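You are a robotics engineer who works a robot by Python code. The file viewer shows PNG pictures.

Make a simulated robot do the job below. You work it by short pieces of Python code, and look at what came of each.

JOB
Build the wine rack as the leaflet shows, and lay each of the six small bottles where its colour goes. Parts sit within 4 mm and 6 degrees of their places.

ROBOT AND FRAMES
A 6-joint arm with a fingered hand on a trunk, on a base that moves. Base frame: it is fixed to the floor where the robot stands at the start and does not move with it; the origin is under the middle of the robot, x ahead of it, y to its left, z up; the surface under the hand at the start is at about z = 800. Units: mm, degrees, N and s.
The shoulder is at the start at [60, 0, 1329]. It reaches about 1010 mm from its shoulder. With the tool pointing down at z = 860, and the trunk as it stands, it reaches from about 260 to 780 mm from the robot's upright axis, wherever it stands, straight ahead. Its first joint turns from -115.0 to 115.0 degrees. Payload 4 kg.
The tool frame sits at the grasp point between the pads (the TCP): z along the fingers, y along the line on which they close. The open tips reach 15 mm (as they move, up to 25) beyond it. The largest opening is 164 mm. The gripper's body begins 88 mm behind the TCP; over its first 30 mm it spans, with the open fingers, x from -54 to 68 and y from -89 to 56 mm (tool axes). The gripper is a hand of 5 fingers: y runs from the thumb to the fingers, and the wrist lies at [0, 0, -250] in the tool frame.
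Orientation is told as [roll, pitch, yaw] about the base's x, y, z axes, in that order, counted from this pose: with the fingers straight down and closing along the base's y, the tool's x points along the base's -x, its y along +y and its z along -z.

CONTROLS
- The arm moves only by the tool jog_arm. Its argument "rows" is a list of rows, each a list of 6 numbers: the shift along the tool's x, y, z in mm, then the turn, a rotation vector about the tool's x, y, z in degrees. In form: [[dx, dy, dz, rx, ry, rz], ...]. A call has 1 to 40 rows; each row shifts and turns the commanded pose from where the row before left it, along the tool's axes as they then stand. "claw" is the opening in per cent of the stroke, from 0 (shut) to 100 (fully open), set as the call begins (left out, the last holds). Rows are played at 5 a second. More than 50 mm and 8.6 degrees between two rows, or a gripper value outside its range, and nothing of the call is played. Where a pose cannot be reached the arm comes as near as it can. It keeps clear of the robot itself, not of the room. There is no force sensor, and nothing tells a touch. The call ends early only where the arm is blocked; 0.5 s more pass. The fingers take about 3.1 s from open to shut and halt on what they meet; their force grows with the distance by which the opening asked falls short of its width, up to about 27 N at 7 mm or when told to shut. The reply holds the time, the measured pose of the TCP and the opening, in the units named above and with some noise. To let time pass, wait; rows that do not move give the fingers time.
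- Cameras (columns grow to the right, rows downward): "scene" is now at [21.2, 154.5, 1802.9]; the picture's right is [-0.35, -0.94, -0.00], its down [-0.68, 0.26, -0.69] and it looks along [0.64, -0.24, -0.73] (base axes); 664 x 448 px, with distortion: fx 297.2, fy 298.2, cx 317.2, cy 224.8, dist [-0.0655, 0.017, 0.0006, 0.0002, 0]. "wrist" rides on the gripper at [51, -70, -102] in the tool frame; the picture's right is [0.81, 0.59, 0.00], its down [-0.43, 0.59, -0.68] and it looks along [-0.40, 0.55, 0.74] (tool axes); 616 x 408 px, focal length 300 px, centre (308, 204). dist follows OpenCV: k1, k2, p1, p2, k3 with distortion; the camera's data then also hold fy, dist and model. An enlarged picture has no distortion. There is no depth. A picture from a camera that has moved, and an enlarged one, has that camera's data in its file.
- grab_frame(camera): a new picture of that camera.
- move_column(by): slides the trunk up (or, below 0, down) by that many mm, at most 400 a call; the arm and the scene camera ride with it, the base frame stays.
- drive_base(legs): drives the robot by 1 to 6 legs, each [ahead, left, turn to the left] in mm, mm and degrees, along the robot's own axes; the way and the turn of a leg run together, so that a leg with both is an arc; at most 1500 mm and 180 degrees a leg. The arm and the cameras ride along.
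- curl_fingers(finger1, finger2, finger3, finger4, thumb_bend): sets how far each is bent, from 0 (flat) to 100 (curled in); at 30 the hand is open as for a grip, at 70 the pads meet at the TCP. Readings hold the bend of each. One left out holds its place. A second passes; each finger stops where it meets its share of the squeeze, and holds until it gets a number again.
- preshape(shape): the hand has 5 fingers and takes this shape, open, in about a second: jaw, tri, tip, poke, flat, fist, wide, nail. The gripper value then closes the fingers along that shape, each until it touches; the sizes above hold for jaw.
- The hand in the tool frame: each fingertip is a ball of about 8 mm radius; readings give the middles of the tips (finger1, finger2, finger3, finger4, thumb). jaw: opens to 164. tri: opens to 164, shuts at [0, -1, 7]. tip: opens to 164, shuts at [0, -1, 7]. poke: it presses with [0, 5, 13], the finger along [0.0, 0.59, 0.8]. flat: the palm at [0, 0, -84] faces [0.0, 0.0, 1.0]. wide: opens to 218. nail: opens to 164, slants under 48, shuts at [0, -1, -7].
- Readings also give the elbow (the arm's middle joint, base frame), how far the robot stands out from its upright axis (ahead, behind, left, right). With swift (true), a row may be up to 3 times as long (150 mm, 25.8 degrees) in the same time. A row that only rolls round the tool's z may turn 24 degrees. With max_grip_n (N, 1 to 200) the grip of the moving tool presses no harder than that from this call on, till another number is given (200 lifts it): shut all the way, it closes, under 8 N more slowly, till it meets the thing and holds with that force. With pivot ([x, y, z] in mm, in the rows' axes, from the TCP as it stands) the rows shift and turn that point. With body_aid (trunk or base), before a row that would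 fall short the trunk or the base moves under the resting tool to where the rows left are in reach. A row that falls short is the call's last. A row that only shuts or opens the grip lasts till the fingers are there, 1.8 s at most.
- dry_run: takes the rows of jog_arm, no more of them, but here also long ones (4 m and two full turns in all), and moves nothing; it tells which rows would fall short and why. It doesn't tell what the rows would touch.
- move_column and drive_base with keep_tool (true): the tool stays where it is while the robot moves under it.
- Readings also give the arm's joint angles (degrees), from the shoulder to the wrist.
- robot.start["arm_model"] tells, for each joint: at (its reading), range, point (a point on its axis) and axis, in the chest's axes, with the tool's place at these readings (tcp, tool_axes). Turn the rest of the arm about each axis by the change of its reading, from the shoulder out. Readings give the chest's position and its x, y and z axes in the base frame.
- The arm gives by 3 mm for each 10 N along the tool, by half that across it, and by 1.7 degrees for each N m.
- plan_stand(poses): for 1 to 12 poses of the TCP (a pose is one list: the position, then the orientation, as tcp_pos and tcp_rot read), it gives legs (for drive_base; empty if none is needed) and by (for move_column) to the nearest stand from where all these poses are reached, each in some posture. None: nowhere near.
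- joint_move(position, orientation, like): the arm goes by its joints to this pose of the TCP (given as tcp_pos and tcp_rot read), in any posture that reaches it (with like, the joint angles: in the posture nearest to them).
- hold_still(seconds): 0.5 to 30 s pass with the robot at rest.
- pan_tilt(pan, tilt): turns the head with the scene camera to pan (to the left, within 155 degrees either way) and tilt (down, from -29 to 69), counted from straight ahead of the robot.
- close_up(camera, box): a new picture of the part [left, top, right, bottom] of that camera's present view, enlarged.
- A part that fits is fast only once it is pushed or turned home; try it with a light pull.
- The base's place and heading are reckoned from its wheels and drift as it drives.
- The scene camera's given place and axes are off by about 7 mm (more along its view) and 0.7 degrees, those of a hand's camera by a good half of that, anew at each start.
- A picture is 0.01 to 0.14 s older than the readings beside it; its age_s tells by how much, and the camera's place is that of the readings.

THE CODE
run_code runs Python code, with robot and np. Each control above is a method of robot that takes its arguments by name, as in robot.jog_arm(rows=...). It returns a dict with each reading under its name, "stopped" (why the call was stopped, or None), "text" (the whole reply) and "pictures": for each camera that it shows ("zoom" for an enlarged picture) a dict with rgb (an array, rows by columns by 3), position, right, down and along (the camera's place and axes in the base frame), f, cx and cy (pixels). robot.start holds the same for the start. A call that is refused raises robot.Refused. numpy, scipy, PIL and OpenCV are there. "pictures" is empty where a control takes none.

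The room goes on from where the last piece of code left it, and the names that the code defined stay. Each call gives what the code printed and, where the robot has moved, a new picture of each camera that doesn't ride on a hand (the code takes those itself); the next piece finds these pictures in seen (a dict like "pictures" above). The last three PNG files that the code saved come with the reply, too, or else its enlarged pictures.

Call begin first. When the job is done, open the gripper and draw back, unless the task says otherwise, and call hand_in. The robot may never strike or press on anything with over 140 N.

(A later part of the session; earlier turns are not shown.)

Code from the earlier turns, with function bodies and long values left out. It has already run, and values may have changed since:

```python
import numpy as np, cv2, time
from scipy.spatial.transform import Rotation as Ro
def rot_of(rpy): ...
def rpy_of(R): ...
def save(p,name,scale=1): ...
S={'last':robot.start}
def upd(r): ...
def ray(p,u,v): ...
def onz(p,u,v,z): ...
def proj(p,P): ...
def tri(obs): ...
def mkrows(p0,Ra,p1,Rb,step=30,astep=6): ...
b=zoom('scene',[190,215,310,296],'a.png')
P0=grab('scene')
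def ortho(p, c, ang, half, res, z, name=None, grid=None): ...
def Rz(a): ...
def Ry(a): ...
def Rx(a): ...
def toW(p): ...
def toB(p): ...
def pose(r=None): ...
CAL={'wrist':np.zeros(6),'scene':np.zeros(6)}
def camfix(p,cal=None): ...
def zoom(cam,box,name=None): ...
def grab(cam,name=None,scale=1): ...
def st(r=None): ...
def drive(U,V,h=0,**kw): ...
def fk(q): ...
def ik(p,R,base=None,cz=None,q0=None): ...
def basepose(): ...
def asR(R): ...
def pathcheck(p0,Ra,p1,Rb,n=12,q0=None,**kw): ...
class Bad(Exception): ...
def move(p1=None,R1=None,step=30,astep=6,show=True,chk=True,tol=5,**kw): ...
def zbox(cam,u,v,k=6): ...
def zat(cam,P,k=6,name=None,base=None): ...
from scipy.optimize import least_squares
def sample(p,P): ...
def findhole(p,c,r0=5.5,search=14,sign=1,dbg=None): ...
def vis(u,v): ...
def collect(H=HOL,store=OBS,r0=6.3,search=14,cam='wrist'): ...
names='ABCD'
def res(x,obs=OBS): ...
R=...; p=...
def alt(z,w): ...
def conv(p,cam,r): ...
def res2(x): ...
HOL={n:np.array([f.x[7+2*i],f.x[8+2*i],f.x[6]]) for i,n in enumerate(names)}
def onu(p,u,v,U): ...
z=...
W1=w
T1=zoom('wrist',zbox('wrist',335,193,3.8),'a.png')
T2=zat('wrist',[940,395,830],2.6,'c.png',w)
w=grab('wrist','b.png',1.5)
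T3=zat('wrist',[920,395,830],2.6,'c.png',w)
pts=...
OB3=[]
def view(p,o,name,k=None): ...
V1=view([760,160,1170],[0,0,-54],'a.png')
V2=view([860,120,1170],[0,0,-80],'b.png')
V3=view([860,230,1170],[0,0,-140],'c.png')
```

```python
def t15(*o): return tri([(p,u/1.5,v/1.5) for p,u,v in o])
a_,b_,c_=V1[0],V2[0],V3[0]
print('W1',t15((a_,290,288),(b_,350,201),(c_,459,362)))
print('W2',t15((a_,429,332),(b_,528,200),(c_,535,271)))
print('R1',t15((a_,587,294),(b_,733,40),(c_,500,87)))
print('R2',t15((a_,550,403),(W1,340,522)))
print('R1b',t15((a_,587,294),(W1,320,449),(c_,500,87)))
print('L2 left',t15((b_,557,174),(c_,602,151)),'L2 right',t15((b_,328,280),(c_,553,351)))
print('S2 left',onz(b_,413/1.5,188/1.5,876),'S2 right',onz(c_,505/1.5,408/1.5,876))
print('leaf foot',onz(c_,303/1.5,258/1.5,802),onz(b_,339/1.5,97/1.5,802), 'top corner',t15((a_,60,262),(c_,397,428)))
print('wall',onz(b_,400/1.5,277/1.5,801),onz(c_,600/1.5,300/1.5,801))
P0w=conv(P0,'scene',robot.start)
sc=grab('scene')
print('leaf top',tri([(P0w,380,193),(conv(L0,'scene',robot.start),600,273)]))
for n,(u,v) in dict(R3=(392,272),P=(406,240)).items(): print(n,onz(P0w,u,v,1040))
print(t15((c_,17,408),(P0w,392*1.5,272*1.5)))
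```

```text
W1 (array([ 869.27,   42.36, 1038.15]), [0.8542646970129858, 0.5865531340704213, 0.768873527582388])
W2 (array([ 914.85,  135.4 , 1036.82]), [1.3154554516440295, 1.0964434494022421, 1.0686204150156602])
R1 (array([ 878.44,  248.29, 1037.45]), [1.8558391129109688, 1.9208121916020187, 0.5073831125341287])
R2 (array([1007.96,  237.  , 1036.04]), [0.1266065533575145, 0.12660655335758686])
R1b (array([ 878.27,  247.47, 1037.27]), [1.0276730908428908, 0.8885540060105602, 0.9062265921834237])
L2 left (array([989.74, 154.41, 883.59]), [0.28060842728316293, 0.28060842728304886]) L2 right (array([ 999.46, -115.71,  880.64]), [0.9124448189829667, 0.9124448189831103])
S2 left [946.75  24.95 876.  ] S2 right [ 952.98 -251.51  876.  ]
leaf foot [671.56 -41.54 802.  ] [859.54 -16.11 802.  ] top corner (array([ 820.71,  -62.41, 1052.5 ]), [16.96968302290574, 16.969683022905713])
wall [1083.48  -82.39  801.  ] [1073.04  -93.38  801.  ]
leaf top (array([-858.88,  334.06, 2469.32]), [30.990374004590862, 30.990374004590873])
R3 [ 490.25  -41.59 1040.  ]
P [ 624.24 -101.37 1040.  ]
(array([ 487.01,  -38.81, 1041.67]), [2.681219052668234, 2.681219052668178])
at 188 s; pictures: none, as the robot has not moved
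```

```python
print('L1 far',onz(W1,631/1.5,222/1.5,881))
move([760,120,1200],[0,0,-90]); 
upd(robot.jog_arm(rows=[[0]*6],claw=18)); upd(robot.hold_still(seconds=2.5))
SO=[]
for pn,tl in [(-8,52),(-25,62),(10,45),(-35,45),(5,66)]:
    upd(robot.pan_tilt(pan=pn,tilt=tl)); collect(HOL,SO,cam='scene')
def res3(c): return res(np.concatenate([c]+[HOL[n] for n in names]),SO)
f=least_squares(lambda c:np.concatenate([res3(c),c[:3]/7,c[3:]/0.7]),np.zeros(6)); print(f.x,res3(f.x).std(),len(SO)); CAL['scene']=f.x.copy()
upd(robot.pan_tilt(pan=-12,tilt=55))
```

```text
L1 far [793.88 490.44 881.  ]
t 189.9 W [ 759.89  118.33 1202.2 ] [  0.1   0.3 -89.9] w 163.7 J [10.4, 14.6, 0.0, 111.6, 0.5, 53.7, -10.5] chest 1329
    ['A [609.46 390.96] r6.38 q1.00', 'B [763.23 343.9 ] r6.37 q0.95', 'C [683.78  85.78] r6.38 q1.00', 'D [530.25 133.42] r6.44 q0.98']
    ['A [607.65 387.95] r6.37 q0.98', 'B [761.   340.91] r6.35 q0.98', 'C [682.18  82.56] r6.36 q0.97', 'D [528.53 130.2 ] r6.41 q0.94']
    ['A [610.06 395.34] r6.39 q1.00', 'B [763.82 347.93] r6.41 q0.93', 'C [683.81  90.02] r6.37 q0.97', 'D [530.29 137.6 ] r6.44 q1.00']
    ['A [608.11 384.48] r6.37 q0.98', 'B [761.7  337.45] r6.39 q1.00', 'C [682.92  79.29] r6.38 q0.93', 'D [529.13 126.92] r6.42 q0.95']
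    ['A [607.62 394.5 ] r6.39 q1.00', 'B [761.3  347.32] r6.38 q0.97', 'C [681.73  89.36] r6.35 q0.97', 'D [528.11 136.84] r6.41 q0.97']
[ 3.36 -2.58 -5.77 -0.63 -0.03  0.1 ] 0.27068163673622125 20
at 206 s; pictures: scene, 277_zoom.png, 278_zoom.png, 279_zoom.png
```

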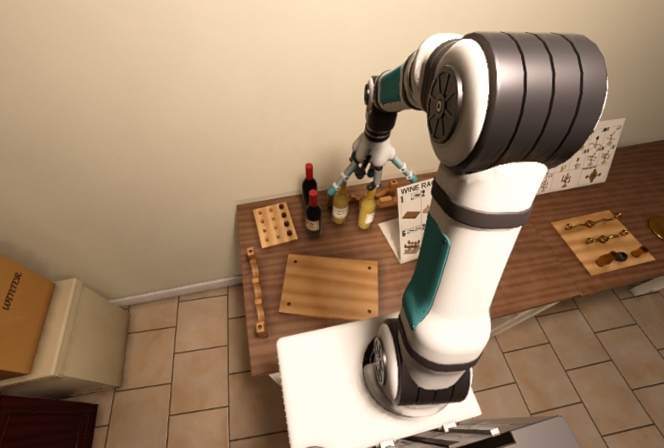

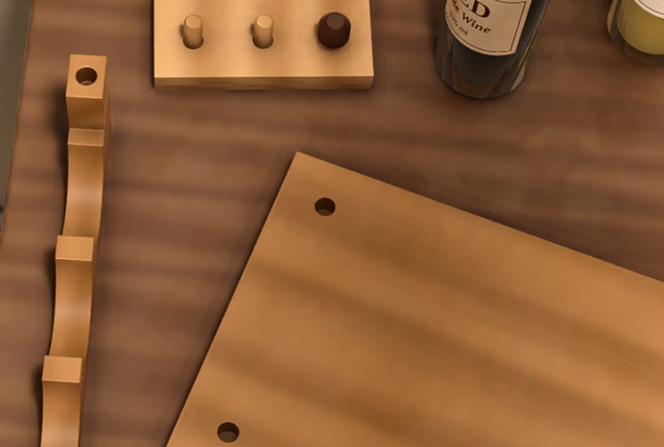

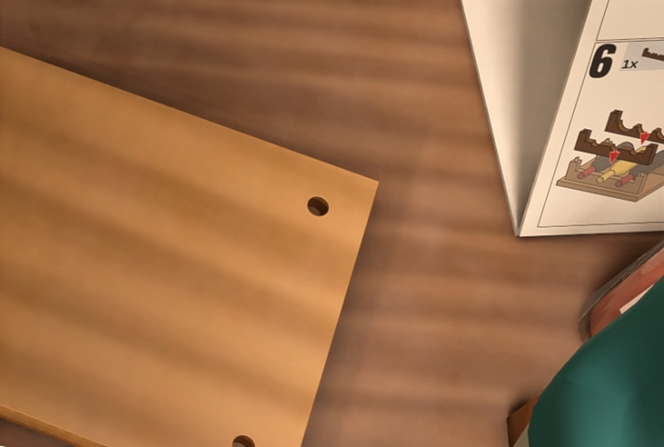

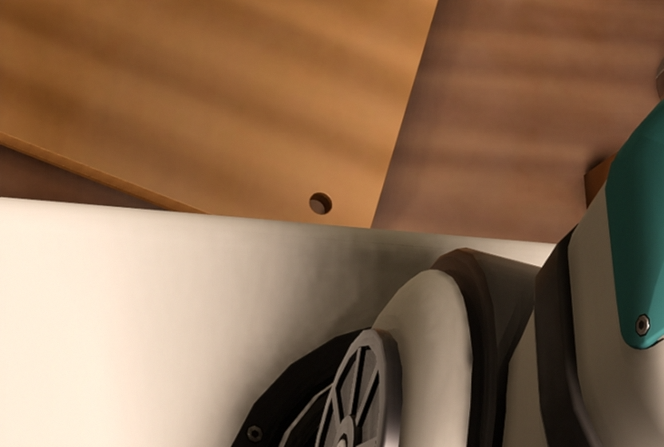

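```python
def toolR(z,x):
    z=np.array(z,float);z/=np.linalg.norm(z);x=np.array(x,float);x=x-z*(x@z);x/=np.linalg.norm(x);return np.stack([x,np.cross(z,x),z],1)
FANG=np.radians([-18,54,126,198,270])
def finger_pts(tip,i):
    e=np.array([np.cos(FANG[i]),np.sin(FANG[i]),0]); b=np.array([43.,-88]); t=np.array([np.hypot(tip[0],tip[1]),tip[2]])
    L1,L2=54,54; d=t-b; D=min(np.linalg.norm(d),L1+L2-0.01); u=d/np.linalg.norm(d); n=np.array([u[1],-u[0]])
    a=(L1*L1-L2*L2+D*D)/(2*D); k=b+a*u+np.sqrt(max(L1*L1-a*a,0))*n
    pts=[(b+(k-b)*s,12) for s in np.linspace(0,1,7)]+[(k+(t-k)*s,11-3*s) for s in np.linspace(0,1,9)[1:]]
    return [(e*q[0]+np.array([0,0,q[1]]),r) for q,r in pts]
def hand_spheres(tips=None):
    tips=S['last']['fingertips'] if tips is None else tips
    sp=[]
    for i,t in enumerate(tips): sp+=finger_pts(t,i)
    for a in np.linspace(0,2*np.pi,10,endpoint=False):
        for z,rr in ((-104,36),(-125,32)): sp.append((np.array([rr*np.cos(a),rr*np.sin(a),z]),20))
    for z in range(-150,-300,-25): sp.append((np.array([0,0,z*1.]),45))
    sp+=[(np.array([55,-76,-110.]),22),(np.array([45,-62,-125.]),18)]
    return np.array([s[0] for s in sp]),np.array([s[1] for s in sp],float)
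def overlay(p,name,scale=1.4):
    t,R=p['tcp']; C,r=hand_spheres(); Wp=t+C@R.T; uv=proj(p,Wp)*scale; d=(Wp-p['position'])@p['along']
    im=cv2.resize(p['rgb'],None,fx=scale,fy=scale,interpolation=cv2.INTER_CUBIC)
    for (u,v),rr,dd in zip(uv,r,d): cv2.circle(im,(int(u),int(v)),int(rr*p['f']*scale/dd),(0,255,0),1)
    save(im,name)
move([800,200,1280],[0,0,-90])
Rh=toolR([1,0.5,0.25],[0,1,0]); move([930,400,1400],Rh)
b=grab('scene'); p,R=pose(); z=zat('scene',p-70*R[:,2],3.3,'a.png',b); overlay(z,'b.png')
move(None,Rh@Rz(-72)); b=grab('scene'); z=zat('scene',p-70*R[:,2],3.3,None,b); overlay(z,'c.png')
```

```text
t 207.4 W [ 798.52  201.11 1279.1 ] [ -0.1   0.2 -90. ] w 30.0 J [0.4, 14.0, 0.0, 100.2, 0.2, 65.7, -0.1] chest 1329
Traceback (most recent call last):
  File "code29", line 26, in <module>
    Rh=toolR([1,0.5,0.25],[0,1,0]); move([930,400,1400],Rh)
                                    ~~~~^^^^^^^^^^^^^^^^^^^
  File "code13", line 21, in move
    if w[0]<0.5: raise Bad('path infeasible %s'%(w,))
                 ^^^^^^^^^^^^^^^^^^^^^^^^^^^^^^^^^^^^
Bad: path infeasible (np.float64(-4.990763043393656), np.float64(1.0), array([ -11.77,   20.2 ,    0.  ,  123.37,  164.71,   67.31, -176.99]))
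at 207 s; pictures: scene
```

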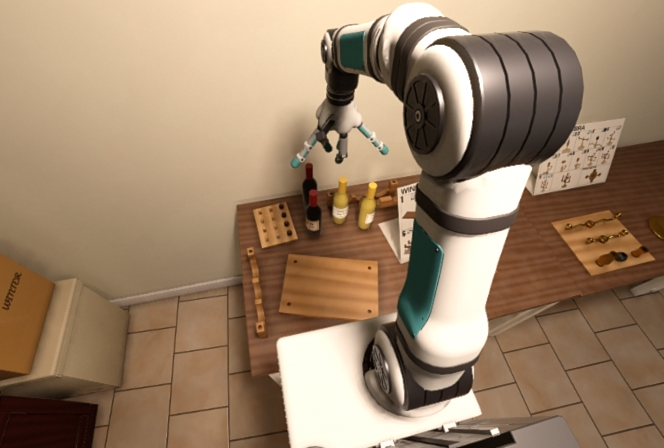

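```python
Rh=toolR([1,0.005,0.2],[0,1,0])
p0,Ra=pose(); print(pathcheck(p0,Ra,np.array([930,203,1400.]),Rh))
move([930,203,1400],Rh)
b=grab('scene'); p,R=pose(); z=zat('scene',p-70*R[:,2],3.3,'a.png',b); overlay(z,'b.png')
move(None,Rh@Rz(-72)); b=grab('scene'); z=zat('scene',p-70*R[:,2],3.3,None,b); overlay(z,'c.png')
```

```text
((np.float64(13.805264687388842), np.float64(0.8333333333333333), array([  0.22,   4.74,   0.  , 133.19,  -0.2 , -42.34,   0.15])), array([  0.19,  15.18,   0.  , 129.91,  -0.13, -66.4 ,   0.02]))
t 211.9 W [ 930.67  204.26 1400.6 ] [101.4  -0.4 -89.6] w 30.0 J [0.1, 15.0, 0.0, 129.6, -0.2, -66.1, -0.2] chest 1329
t 215.5 W [ 929.24  204.03 1402.3 ] [ 122.9  -68.9 -120.8] w 30.0 J [0.1, 14.6, 0.0, 130.0, 0.0, -66.0, -71.8] chest 1329
at 215 s; pictures: scene, a.png, b.png, c.png
```

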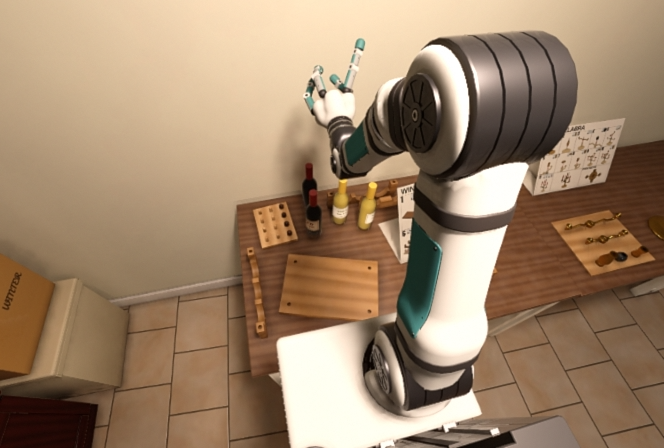

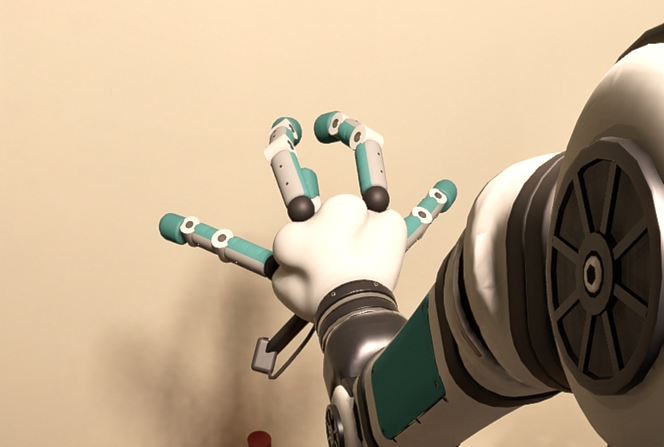

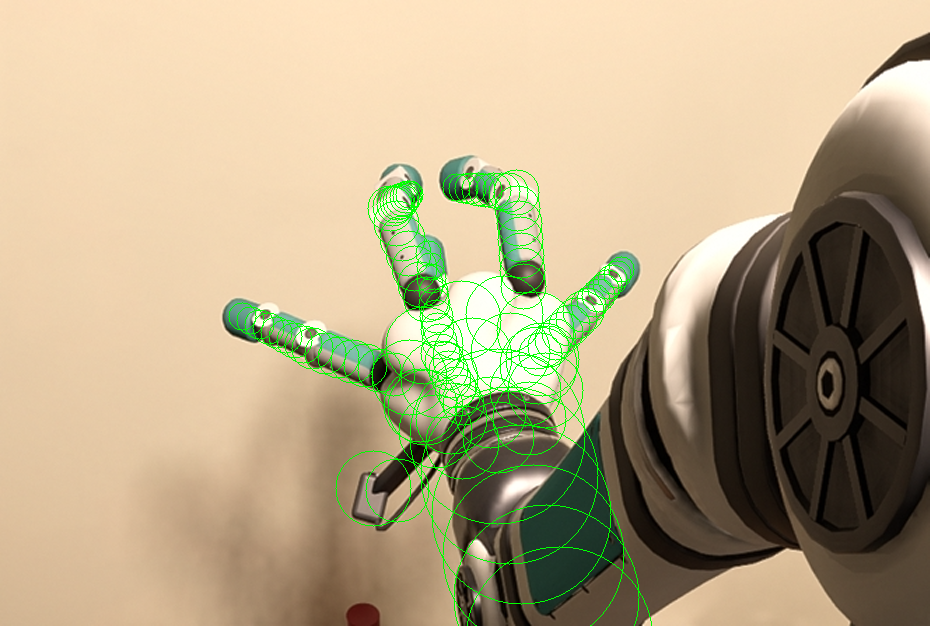

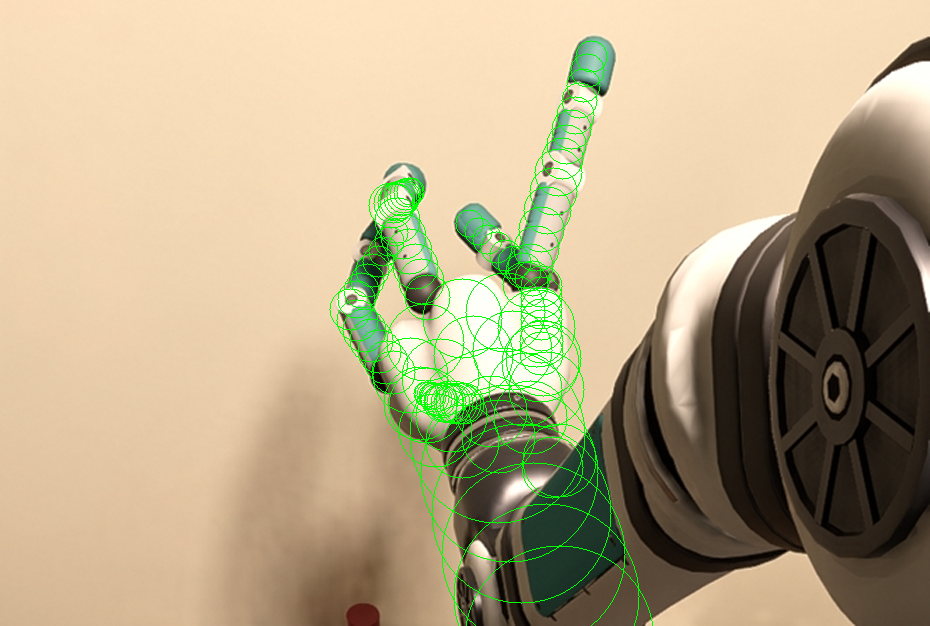

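```python
ZT=801.
BOT={'W1':(869.3,42.4),'W2':(914.9,135.4),'R1':(878.3,247.6),'R2':(1008,237),'R3':(487,-40),'P':(620,-101)}
RAIL={'L1':[np.array([793.9,490.4,881]),np.array([524,487,881.])],'S1':[np.array([560,-40,881.]),np.array([560,-310,881.])],'L2':[np.array([990,154,881.]),np.array([999,-116,881.])],'S2':[np.array([945,24,881.]),np.array([950,-246,881.])]}
def sd_box(P,c,R,h):
    q=np.abs((P-c)@R)-h; return np.linalg.norm(np.maximum(q,0),axis=1)+np.minimum(q.max(1),0)
def prof(s): return np.interp(s,[0,148,160,170,178,236],[29.5,29.5,26.5,20,13.5,13.5])
_ss=np.linspace(0,236,60)
def sd_bottle(P,b,ax=np.array([0,0,1.])):
    d=P-b; s=d@ax; r=np.linalg.norm(d-s[:,None]*ax,axis=1)
    D=np.hypot(s[:,None]-_ss,np.maximum(r[:,None]-prof(_ss),0)).min(1); ins=(s>0)&(s<236)&(r<prof(s))
    return np.where(ins,r-prof(s),D)
def sd_rail(P,h1,h2):
    e=(h2-h1)/np.linalg.norm(h2-h1); R=np.stack([e,np.cross([0,0,1],e),[0,0,1]],1); m=(h1+h2)/2
    return np.minimum.reduce([sd_box(P,m-[0,0,55],R,np.array([148,12,25.])),sd_box(P,h1-[0,0,40],R,np.array([13,12,40.])),sd_box(P,h2-[0,0,40],R,np.array([13,12,40.]))])
EX=(HOL['D']-HOL['A']+HOL['C']-HOL['B']); EX/=np.linalg.norm(EX); EY=np.cross([0,0,1],EX); PC=sum(HOL.values())/4; RP=np.stack([EX,EY,[0,0,1]],1)
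LAID={}
def world_sd(P):
    o={'table':sd_box(P,np.array([745,-500,ZT-40]),np.eye(3),np.array([337,1045,40.])),'wall':1085-P[:,0],'plate':sd_box(P,PC-[0,0,10],RP,np.array([165,110,10.])),
       'tray':sd_box(P,np.array([935,396,809.]),Rz(6),np.array([95,70,8.])),'leaflet':sd_box(P,np.array([740,-260,955.]),Rz(7.5),np.array([100,235,155.]))}
    for n,b in BOT.items(): o[n]=sd_bottle(P,np.array([b[0],b[1],ZT]))
    for n,(b,ax) in LAID.items(): o['laid'+n]=sd_bottle(P,b,ax)
    for n,(h1,h2) in RAIL.items(): o[n]=sd_rail(P,h1,h2)
    return o
def clear(p,R,tips=None,ign=(),extra=None,top=3):
    C,r=hand_spheres(tips)
    if extra is not None: C=np.vstack([C,extra[0]]); r=np.concatenate([r,extra[1]])
    P=np.array(p)+C@asR(R).T; o={n:float((d-r).min()) for n,d in world_sd(P).items() if n not in ign}
    return sorted([(round(v,1),n) for n,v in o.items()])[:top]
def clearpath(p0,Ra,p1,Rb,n=14,**kw):
    Ra=asR(Ra);Rb=asR(Rb);p0=np.array(p0,float);p1=np.array(p1,float);rv=Ro.from_matrix(Ra.T@Rb).as_rotvec(); best={}
    for s in np.linspace(0,1,n+1)[1:]:
        for v,nm in clear(p0+(p1-p0)*s,Ra@Ro.from_rotvec(rv*s).as_matrix(),**kw): best[nm]=min(best.get(nm,999),v)
    return sorted([(v,n) for n,v in best.items()])[:3]
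def go(p1=None,R1=None,mn=8,ign=(),extra=None,**kw):
    p0,Ra=pose(); p1=p0 if p1 is None else np.array(p1,float); R1=Ra if R1 is None else asR(R1)
    c=clearpath(p0,Ra,p1,R1,ign=ign,extra=extra)
    if c[0][0]<mn: raise Bad('clearance %s'%c)
    return move(p1,R1,**kw)
go(None,Rh); go([800,203,1280],[0,0,-90]); go([800,400,1130],[0,0,-90]); go([866,435,950],[0,0,-90]); 
print(clear([866,435,838],[0,0,-90]))
go([866,435,875],[0,0,-90]); upd(robot.hold_still(seconds=0.5))
w=grab('wrist','a.png',1.5); D1=zat('wrist',[866,435,830],3,'b.png',w)
```

```text
t 218.3 W [ 929.15  204.21 1402.  ] [101.3   0.2 -89.8] w 30.0 J [0.0, 14.7, 0.0, 129.8, 0.2, -66.0, 0.0] chest 1329
t 222.2 W [ 799.94  202.33 1281.3 ] [ -0.2   0.  -89.9] w 30.0 J [0.2, 14.0, 0.0, 100.2, -0.1, 65.8, 0.0] chest 1329
t 224.4 W [ 802.89  401.87 1126.5 ] [  0.   -0.3 -89.9] w 30.0 J [-21.1, 31.1, 0.0, 99.3, -0.2, 49.6, 21.5] chest 1330
t 226.2 W [868.29 434.35 953.6 ] [  0.3   0.  -90. ] w 30.0 J [-21.7, 58.3, 0.0, 80.0, 0.1, 41.3, 21.9] chest 1329
[(7.0, 'tray'), (23.0, 'table'), (24.3, 'L1')]
t 227.8 W [862.55 432.45 873.6 ] [ -0.4   0.  -90. ] w 30.0 J [-21.6, 68.2, 0.0, 74.7, 0.5, 37.3, 21.4] chest 1329
at 228 s; pictures: scene, a.png, b.png
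```

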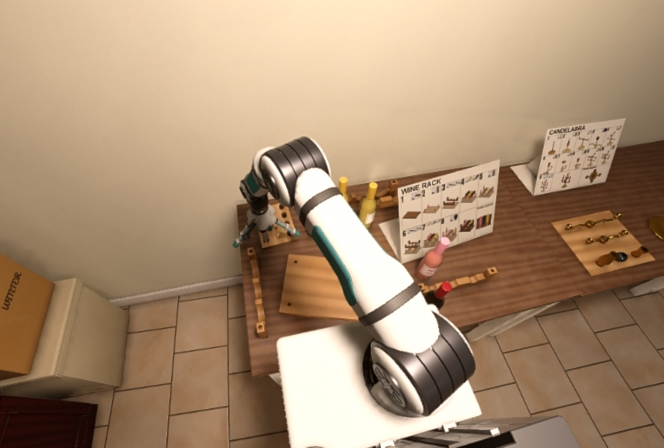

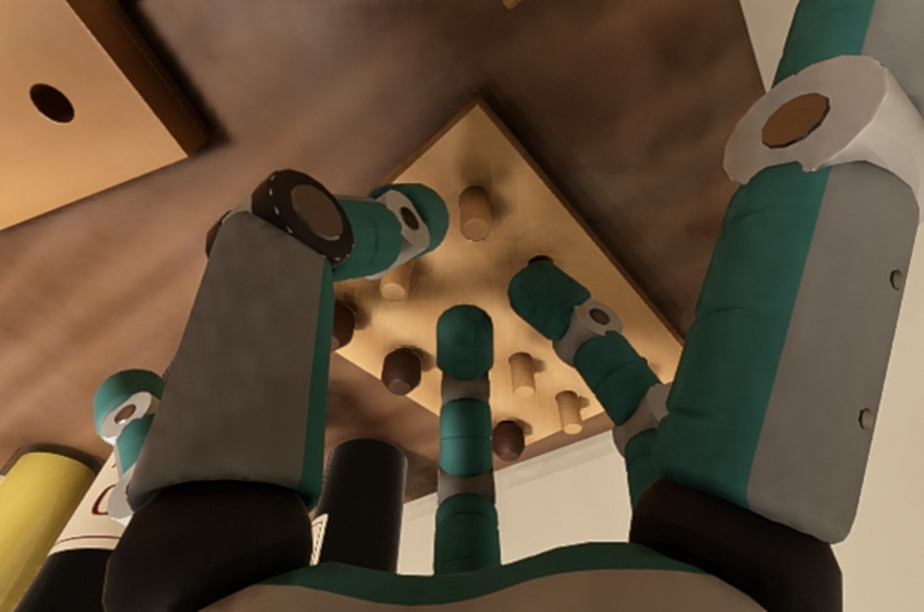

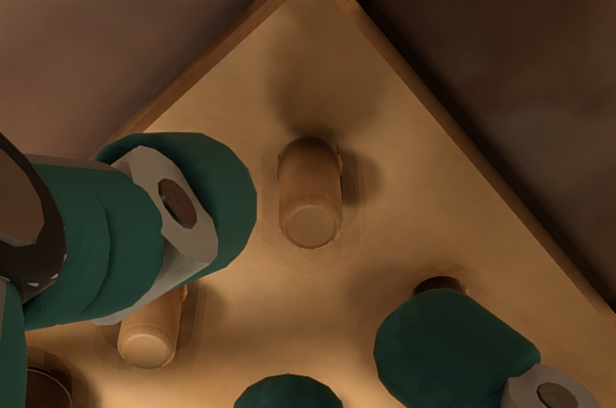

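```python
def camshift():
    b=grab('wrist'); z=zat('wrist',HOL['B'],4,None,b); h=findhole(z,HOL['B'],6.37,8)
    Pc=z['M0'].T@(h['c']-z['position']); 
    return z['tool'][0], h['c'], z['tcp'][0], h['uv'], (h['uv']-[z['cx'],z['cy']])/z['f']*1000
print(camshift())
for d in ([1,0,0],[1,0,0],[0,1,0],[0,1,0],[0,0,-1],[0,0,-1],[-1,0,0],[-1,0,0],[0,-1,0],[0,-1,0]):
    r=upd(robot.jog_arm(rows=[d+[0,0,0]])); a=pose()[0]; upd(robot.hold_still(seconds=0.5)); c=camshift(); print(d,a,c[2],c[0],'hole',c[1][:2],'dir',c[4],rpy_of(pose()[1]))
```

```text
(array([863.11, 432.86, 873.6 ]), array([750.48, 343.08, 820.99]), array([862.64, 432.49, 873.7 ]), array([139.8 , 201.71]), array([-908.5 , -447.75]))
[1, 0, 0] [863.78 434.79 872.7 ] [863.68 434.52 872.6 ] [863.36 434.23 872.86] hole [750.55 342.68] dir [-917.35 -439.75] [ -0.4   0.  -90. ]
[1, 0, 0] [862.68 435.49 874.3 ] [862.51 435.63 874.1 ] [862.78 436.29 873.83] hole [750.25 342.71] dir [-917.53 -433.97] [ -0.4   0.  -90. ]
[0, 1, 0] [864.43 435.53 873.8 ] [864.34 435.49 873.8 ] [864.55 435.9  873.93] hole [750.59 342.02] dir [-927.75 -439.9 ] [ -0.4   0.  -90. ]
[0, 1, 0] [864.34 435.49 873.8 ] [864.34 435.49 873.8 ] [864.55 435.91 873.94] hole [750.58 342.04] dir [-927.87 -440.  ] [ -0.4   0.  -90. ]
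[0, 0, -1] [863.12 435.25 874.3 ] [864.23 434.77 875.  ] [864.61 435.33 874.83] hole [750.77 343.09] dir [-919.36 -447.94] [ -0.4   0.  -90. ]
[0, 0, -1] [864.77 435.03 876.  ] [864.73 435.12 875.9 ] [865.18 435.41 875.47] hole [751.46 342.98] dir [-915.03 -447.48] [ -0.4   0.  -90. ]
[-1, 0, 0] [865.33 434.07 876.5 ] [865.19 434.12 876.5 ] [865.   434.27 876.68] hole [750.65 342.3 ] dir [-913.03 -456.62] [ -0.4   0.  -90. ]
[-1, 0, 0] [865.19 434.12 876.4 ] [865.19 434.12 876.5 ] [865.   434.27 876.68] hole [750.65 342.28] dir [-913.11 -456.56] [ -0.4   0.  -90. ]
[0, -1, 0] [864.58 433.06 875.6 ] [864.59 433.29 875.8 ] [865.15 434.22 875.9 ] hole [751.02 342.57] dir [-914.4  -454.08] [ -0.4   0.  -90. ]
[0, -1, 0] [863.44 433.86 875.5 ] [863.67 433.85 875.6 ] [863.79 434.32 875.47] hole [751.02 343.4 ] dir [-903.93 -448.6 ] [ -0.4   0.  -90. ]
at 238 s; pictures: scene, 333_zoom.png, 337_zoom.png, 341_zoom.png
```

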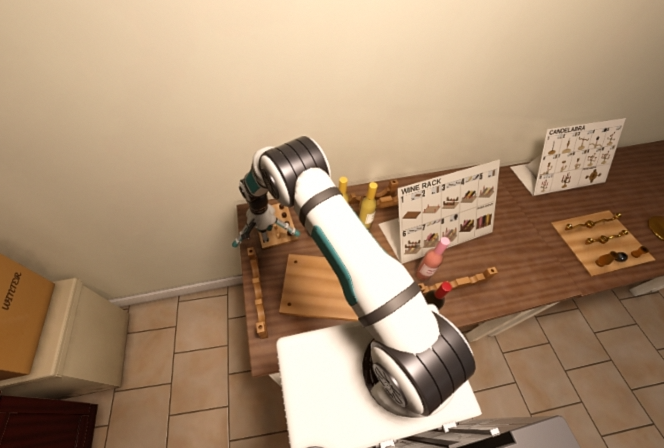

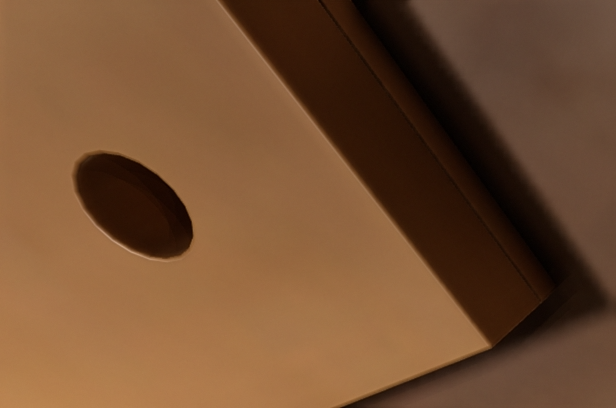

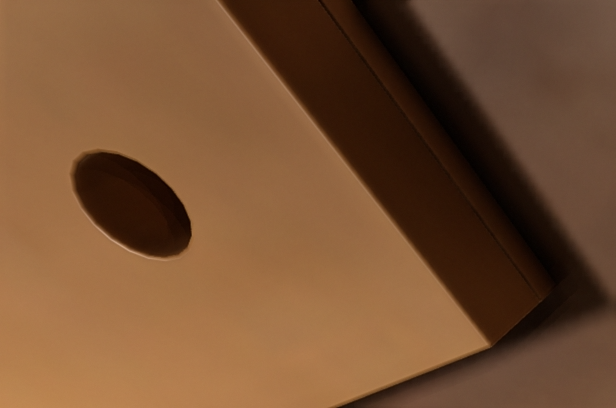

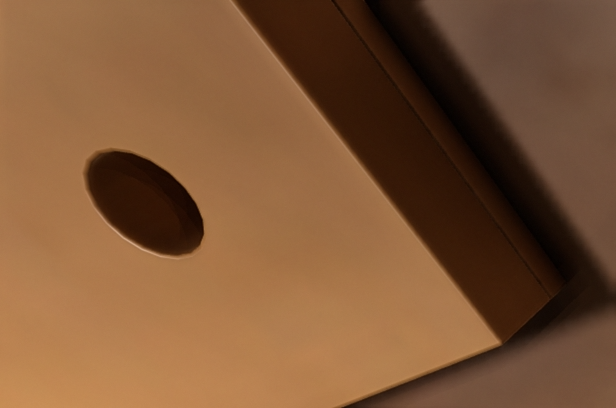

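```python
def tool():
    return grab('wrist')['tool']
def nudge(d,rv=(0,0,0),n=1,**kw):
    p,R=pose(); row=list(R.T@np.array(d,float)/n)+list(R.T@np.array(rv,float)/n)
    r=upd(robot.jog_arm(rows=[[float(x) for x in row]]*n,**kw)); return r
def fine(p,R=None,off=np.zeros(3),tol=0.6,ztol=1.2,n=6,show=True):
    p=np.array(p,float); R=None if R is None else asR(R)
    for i in range(n+1):
        t,Rt=tool(); rv=np.zeros(3) if R is None else Ro.from_matrix(R@Rt.T).as_rotvec(degrees=True)
        if np.linalg.norm(rv)<0.35: rv*=0
        e=p-(t+Rt@off)
        if (np.hypot(e[0],e[1])<tol and abs(e[2])<ztol and not rv.any()) or i==n: break
        e2=p-(t+Ro.from_rotvec(rv,degrees=True).as_matrix()@Rt@off)
        if np.linalg.norm(e2)>20: raise Bad('fine too far %s'%e2)
        nudge(e2*(1 if i==0 else 0.8),rv)
    if show: print('fine',i,'at',t+Rt@off,'err',-e,'rot',rpy_of(Rt))
    return t,Rt
print(tri([(T1,418,130),(T2,362,72),(T3,294,93),(D1,311,225)]))
print(tri([(T1,308,142),(T2,260,104),(T3,225,161),(D1,146,349)]))
print(tri([(T1,416,214),(T2,389,151),(T3,370,146)]))
b=grab('wrist'); z=zat('wrist',[867,435,832],6,'a.png',b); D2=z
```

```text
(array([866.25, 434.75, 836.56]), [0.3375110240444296, 0.18150767346138372, 0.32873272573719586, 0.408209781858685])
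(array([870.39, 390.56, 837.22]), [0.392206668918453, 0.17288250430103883, 0.4316225236191884, 0.2239218875394359])
(array([909.86, 438.9 , 837.56]), [0.1389355055381182, 0.7207978831331917, 0.6162559674141449])
at 238 s; pictures: a.png
```

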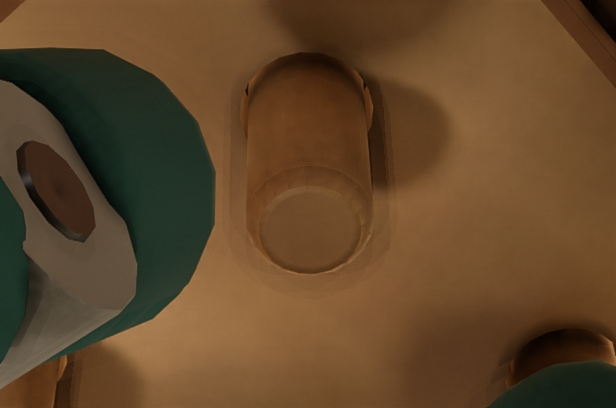

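```python
RD=rot_of([0,0,-90])
d=np.array([866.3,434.8,837])
move(d+[0,0,18],RD); fine(d+[0,0,15],RD); move(d,RD,step=5); fine(d+[0,0,-0.5],RD)
a=zoom('wrist',zbox('wrist',308,190,3.5),'a.png')
r=upd(robot.jog_arm(rows=[[0]*6],claw=0,max_grip_n=16)); r=upd(robot.hold_still(seconds=1)); print(r['grip_width'],r['fingertips'],r['bend']); st()
b=zoom('wrist',zbox('wrist',308,190,3.5),'b.png')
```

```text
t 238.9 W [865.29 434.39 855.2 ] [  0.1   0.4 -89.8] w 30.0 J [-21.6, 70.8, 0.0, 72.7, 0.7, 36.1, 21.3] chest 1329
fine 3 at [865.94 434.66 852.96] err [-0.36 -0.14  0.96] rot [  0.02  -0.26 -89.92]
t 241.8 W [864.57 435.93 834.9 ] [  0.    0.3 -89.9] w 30.0 J [-21.8, 73.5, 0.0, 70.5, 0.5, 35.7, 21.7] chest 1329
fine 6 at [865.53 434.66 836.41] err [-0.77 -0.14 -0.09] rot [ -0.02   0.29 -89.9 ]
8.4 [[93.6, -29.5, 3.7], [7.6, 8.4, 5.9], [-7.4, 10.3, 6.3], [-90.8, -30.4, 5.5], [-0.6, -10.3, 5.2]] [24.0, 69.0, 68.0, 25.0, 68.0]
t 247.3 W [866.1  434.54 836.5 ] [  0.    0.3 -89.9] w 8.4 J [-21.7, 73.5, 0.0, 70.4, 0.5, 35.9, 21.6] chest 1329
at 247 s; pictures: scene, a.png, b.png
```

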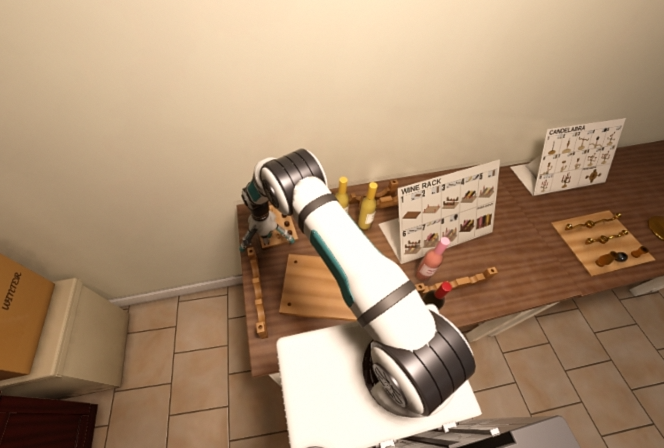

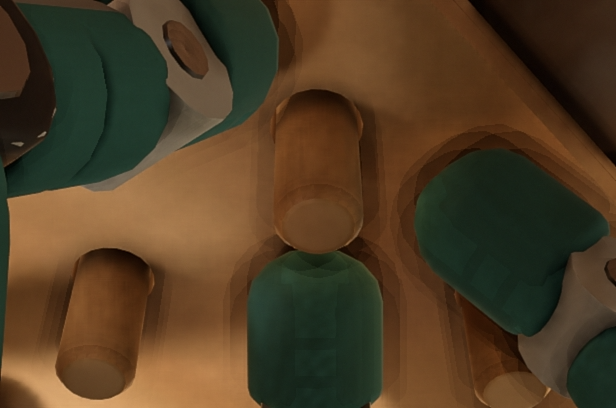

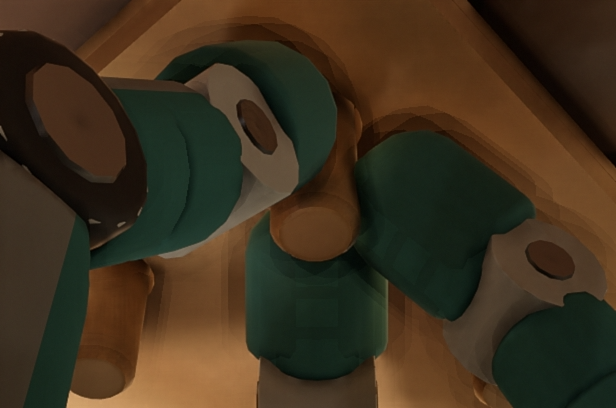

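```python
nudge([0,0,24],n=8); nudge([0,0,30],n=3); st()
a=zoom('wrist',zbox('wrist',308,180,4.5),'a.png'); G1=a
b=grab('scene'); p,R=pose(); z=zat('scene',p-[0,0,10],6,'b.png',b)
r=S['last']; print(r['fingertips'])
```

```text
t 250.4 W [866.8  433.76 890.7 ] [  0.    0.3 -89.9] w 8.1 J [-21.6, 66.2, 0.0, 75.6, 0.5, 38.0, 21.5] chest 1329
[[89.1, -29.2, 4.2], [7.6, 8.4, 5.9], [-7.4, 10.3, 6.3], [-89.0, -29.0, 5.1], [-0.6, -10.3, 5.2]]
at 250 s; pictures: scene, a.png, b.png
```

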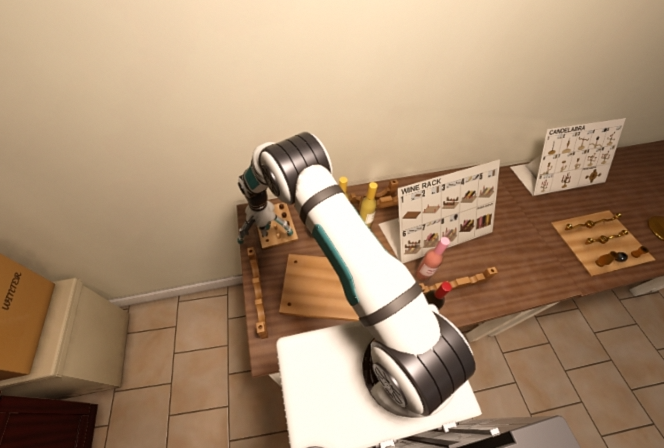

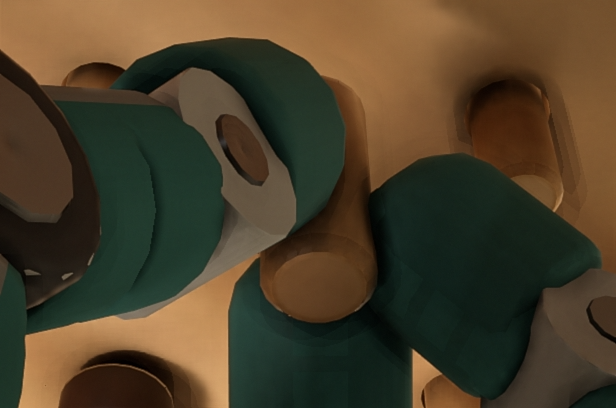

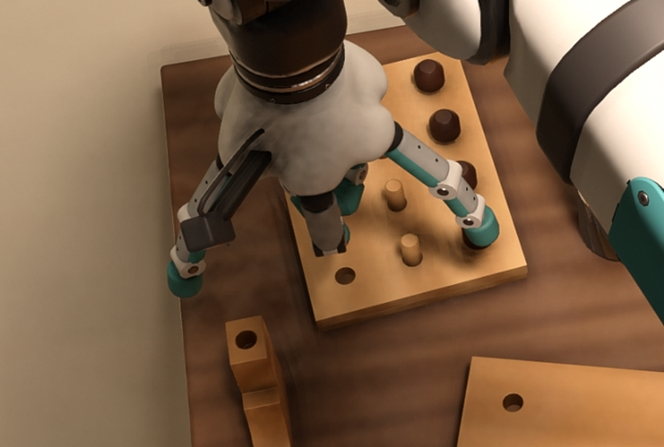

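```python
def circ(c,ax,r,n=48):
    ax=np.array(ax,float);ax/=np.linalg.norm(ax);a=np.cross(ax,[0.3,1,0.1]);a/=np.linalg.norm(a);b=np.cross(ax,a);th=np.linspace(0,2*np.pi,n,endpoint=False)
    return np.array(c)+r*(np.cos(th)[:,None]*a+np.sin(th)[:,None]*b)
def draw(p,sets,name,scale=1.5,gain=None):
    im=p['rgb'].astype(np.float32)
    if gain: im=255*(im/255)**gain
    im=cv2.resize(im.astype(np.uint8),None,fx=scale,fy=scale,interpolation=cv2.INTER_CUBIC)
    for P,col in sets:
        for u,v in proj(p,P)*scale:
            if abs(u)<5000 and abs(v)<5000: cv2.circle(im,(int(u),int(v)),1,col,-1)
    save(im,name)
G=(0,255,0);RED=(255,0,0);CY=(0,255,255)
def dowel_sets(p,top,ax,L,r=5.9,ch=1.2):
    t,R=p['tool'] if 'tool' in p else p['tcp']; a=R@(np.array(ax,float)/np.linalg.norm(ax)); c=t+R@np.array(top,float)
    return [(circ(c,a,r-ch),G),(circ(c+a*ch*1.5,a,r),CY),(circ(c+a*(L-ch*1.5),a,r),CY),(circ(c+a*L,a,r-ch),G)]
draw(G1,dowel_sets(G1,[0,0.5,0],[0,0,1],32),'a.png',gain=0.6)
go([800,400,1130],RD,extra=None); go([780,203,1250],RD)
Rh=toolR([1,0.005,0.5],[0,1,0]); p0,Ra=pose(); print(pathcheck(p0,Ra,np.array([860,203,1560.]),Rh))
go([860,203,1560],Rh); upd(robot.pan_tilt(pan=-18,tilt=25))
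b=grab('scene'); p,R=pose(); SV1=zat('scene',p+10*R[:,2],6,'b.png',b); draw(SV1,dowel_sets(SV1,[0,0.5,0],[0,0,1],32),'c.png')
```

```text
t 252.7 W [ 801.03  399.23 1129.8 ] [  0.2  -0.1 -89.9] w 8.1 J [-21.1, 30.4, 0.0, 99.8, -0.2, 49.6, 21.5] chest 1328
t 255.2 W [ 773.85  208.36 1249.3 ] [ -0.3   0.1 -90.3] w 8.1 J [-0.4, 12.2, 0.0, 107.2, 0.2, 60.8, 1.0] chest 1329
Traceback (most recent call last):
  File "code36", line 18, in <module>
    go([800,400,1130],RD,extra=None); go([780,203,1250],RD)
                                      ~~^^^^^^^^^^^^^^^^^^^
  File "code31", line 39, in go
    return move(p1,R1,**kw)
  File "code13", line 28, in move
    if np.linalg.norm(p-p1)>tol and 'pivot' not in kw: raise Bad('OFF by %s\n%s'%(p-p1,r['text']))
                                                       ^^^^^^^^^^^^^^^^^^^^^^^^^^^^^^^^^^^^^^^^^^^
Bad: OFF by [-6.15  5.36 -0.7 ]
time_s: 255.2
tcp_pos: [789.4, -138.2, 1249.3]
tcp_rot: [-0.3, 0.1, -115.3]
grip_width: 8.1
shape: tri
bend: [28.0, 69.0, 68.0, 28.0, 68.0]
fingertips: [[89.1, -29.2, 4.2], [6.2, 8.8, 6.9], [-7.4, 10.3, 6.3], [-89.0, -29.0, 5.1], [-0.6, -10.3, 5.2]]
joint angles: [-0.4, 12.2, 0.0, 107.2, 0.2, 60.8, 1.0]
elbow: [451.7, 12.2, 1666.7]
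joints allow a turn about the tool's z of: [170.0, -170.0]
trunk travel left (down, up): [-857.0, 133.0]
robot x, y, heading: [292.6, 83.8, -24.6]
stands out: [601.0, 322.0, 308.0, 314.0]
chest position: [295.3, 83.7, 1328.9]
chest axes: [[0.9089, -0.4169, -0.0012], [0.4169, 0.9089, -0.0008], [0.0014, 0.0003, 1.0]]
head pan, tilt: [-12.1, 55.1]
at 255 s; pictures: scene, a.png
```

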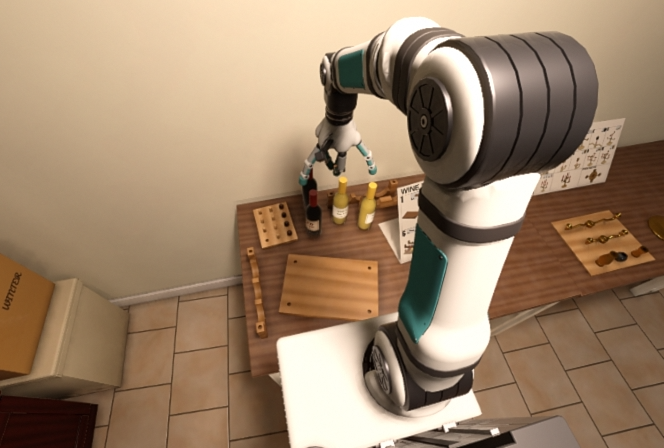

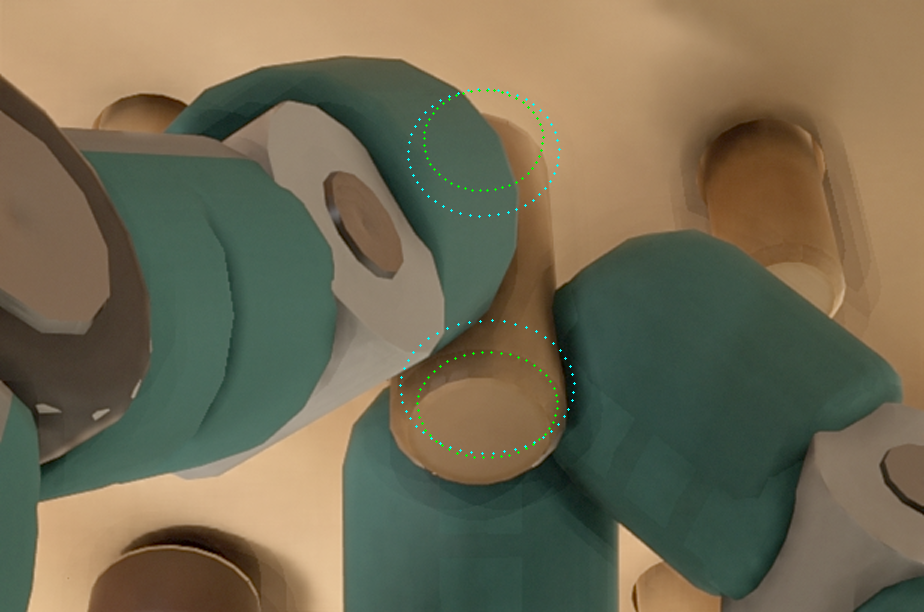

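```python
move.__defaults__=(None,None,30,6,True,True,14)
fine([780,203,1250],RD,tol=1.5,ztol=3)
Rh=toolR([1,0.005,0.5],[0,1,0]); p0,Ra=pose(); print(pathcheck(p0,Ra,np.array([900,203,1540.]),Rh))
go([900,203,1540],Rh); upd(robot.pan_tilt(pan=-18,tilt=25))
b=grab('scene'); p,R=pose(); SV1=zat('scene',p+10*R[:,2],6,'b.png',b); draw(SV1,dowel_sets(SV1,[0,0.5,0],[0,0,1],32),'c.png')
G2=zoom('wrist',zbox('wrist',308,180,4.5),'a.png')
```

```text
fine 2 at [ 779.39  202.68 1250.08] err [-0.61 -0.32  0.08] rot [  0.1   -0.09 -89.84]
((np.float64(4.803547046438048), np.float64(0.5833333333333333), array([  0.24, -13.2 ,   0.  , 133.35,  -0.19,  -8.2 ,   0.1 ])), array([  0.32,   4.28,   0.  , 129.25,  -0.24, -70.09,   0.06]))
t 260.8 W [ 901.84  203.39 1541.6 ] [116.5   0.  -89.8] w 8.6 J [0.2, 4.3, 0.0, 128.8, 0.0, -69.7, 0.1] chest 1329
at 262 s; pictures: scene, b.png, c.png, a.png
```

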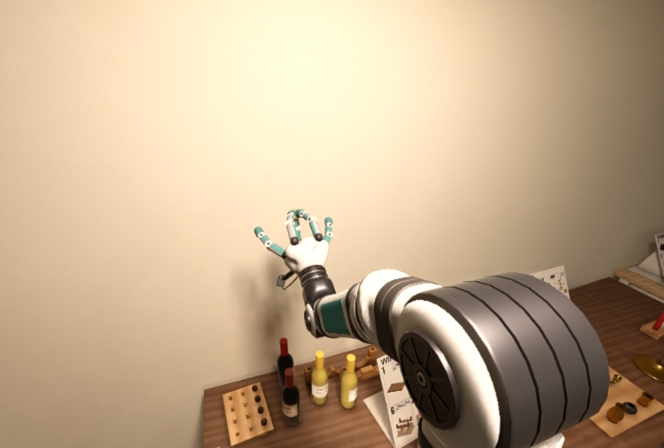

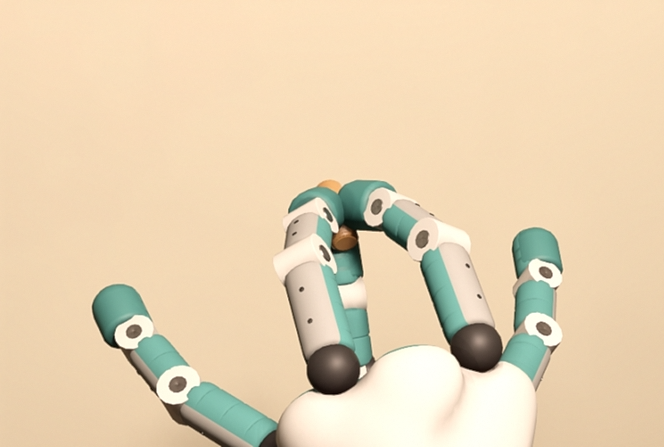

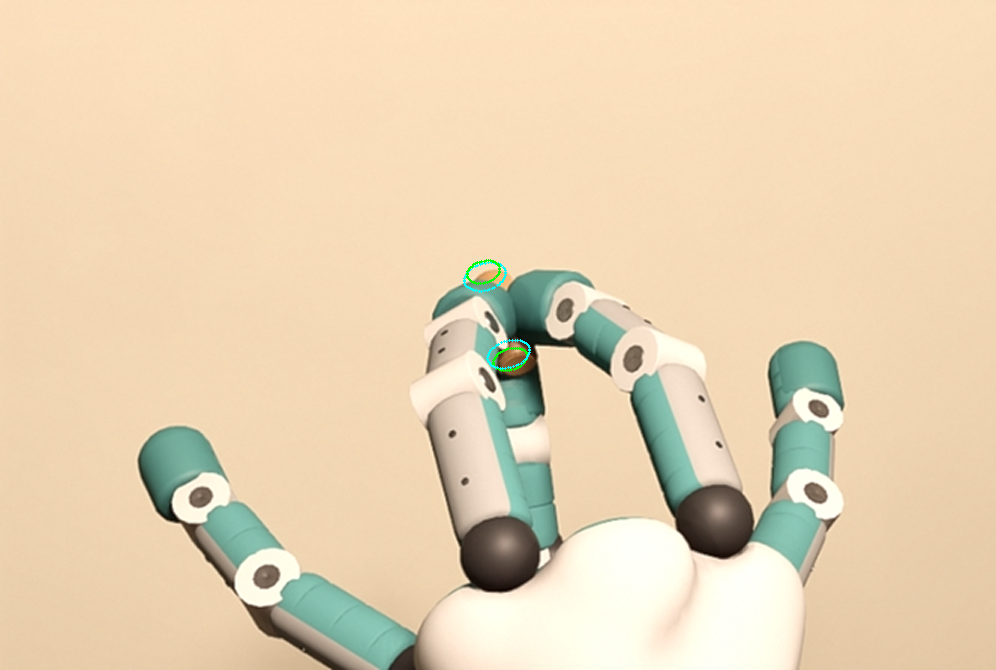

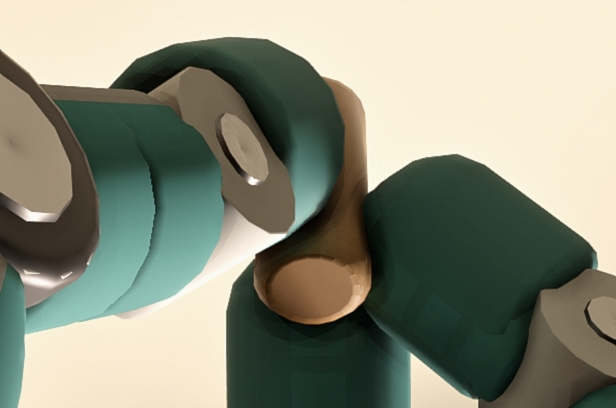

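```python
SV=[]
for i,a in enumerate((-60,-120)):
    go(None,Rh@Rz(a)); upd(robot.hold_still(seconds=0.5)); tl=tool(); b=grab('scene'); p,R=tl; z=zat('scene',p+10*R[:,2],6,None,b); z['tool']=tl; SV.append(z)
    u,v=proj(z,p+15*R[:,2])[0]; q=dict(z); l,t=int(u-80),int(v-60); q['rgb']=z['rgb'][t:t+120,l:l+160]; q['cx']-=l; q['cy']-=t
    draw(q,dowel_sets(q,[0,1,0],[0,0,1],30),'ab'[i]+'.png',5)
G3=zoom('wrist',zbox('wrist',308,180,4.5)); draw(G3,dowel_sets(G3,[-0.5,1.5,-0.5],[0,0,1],30),'c.png')
```

```text
t 264.8 W [ 902.2  201.9 1540.8] [ 135.1  -50.8 -127.2] w 8.7 J [0.5, 4.5, 0.0, 128.7, -0.7, -69.8, -59.5] chest 1329
t 267.9 W [ 903.95  202.17 1541.5 ] [-135.1  -50.7  128. ] w 8.7 J [0.3, 4.6, 0.0, 128.6, -0.1, -69.9, -119.9] chest 1329
at 268 s; pictures: scene, a.png, b.png, c.png
```

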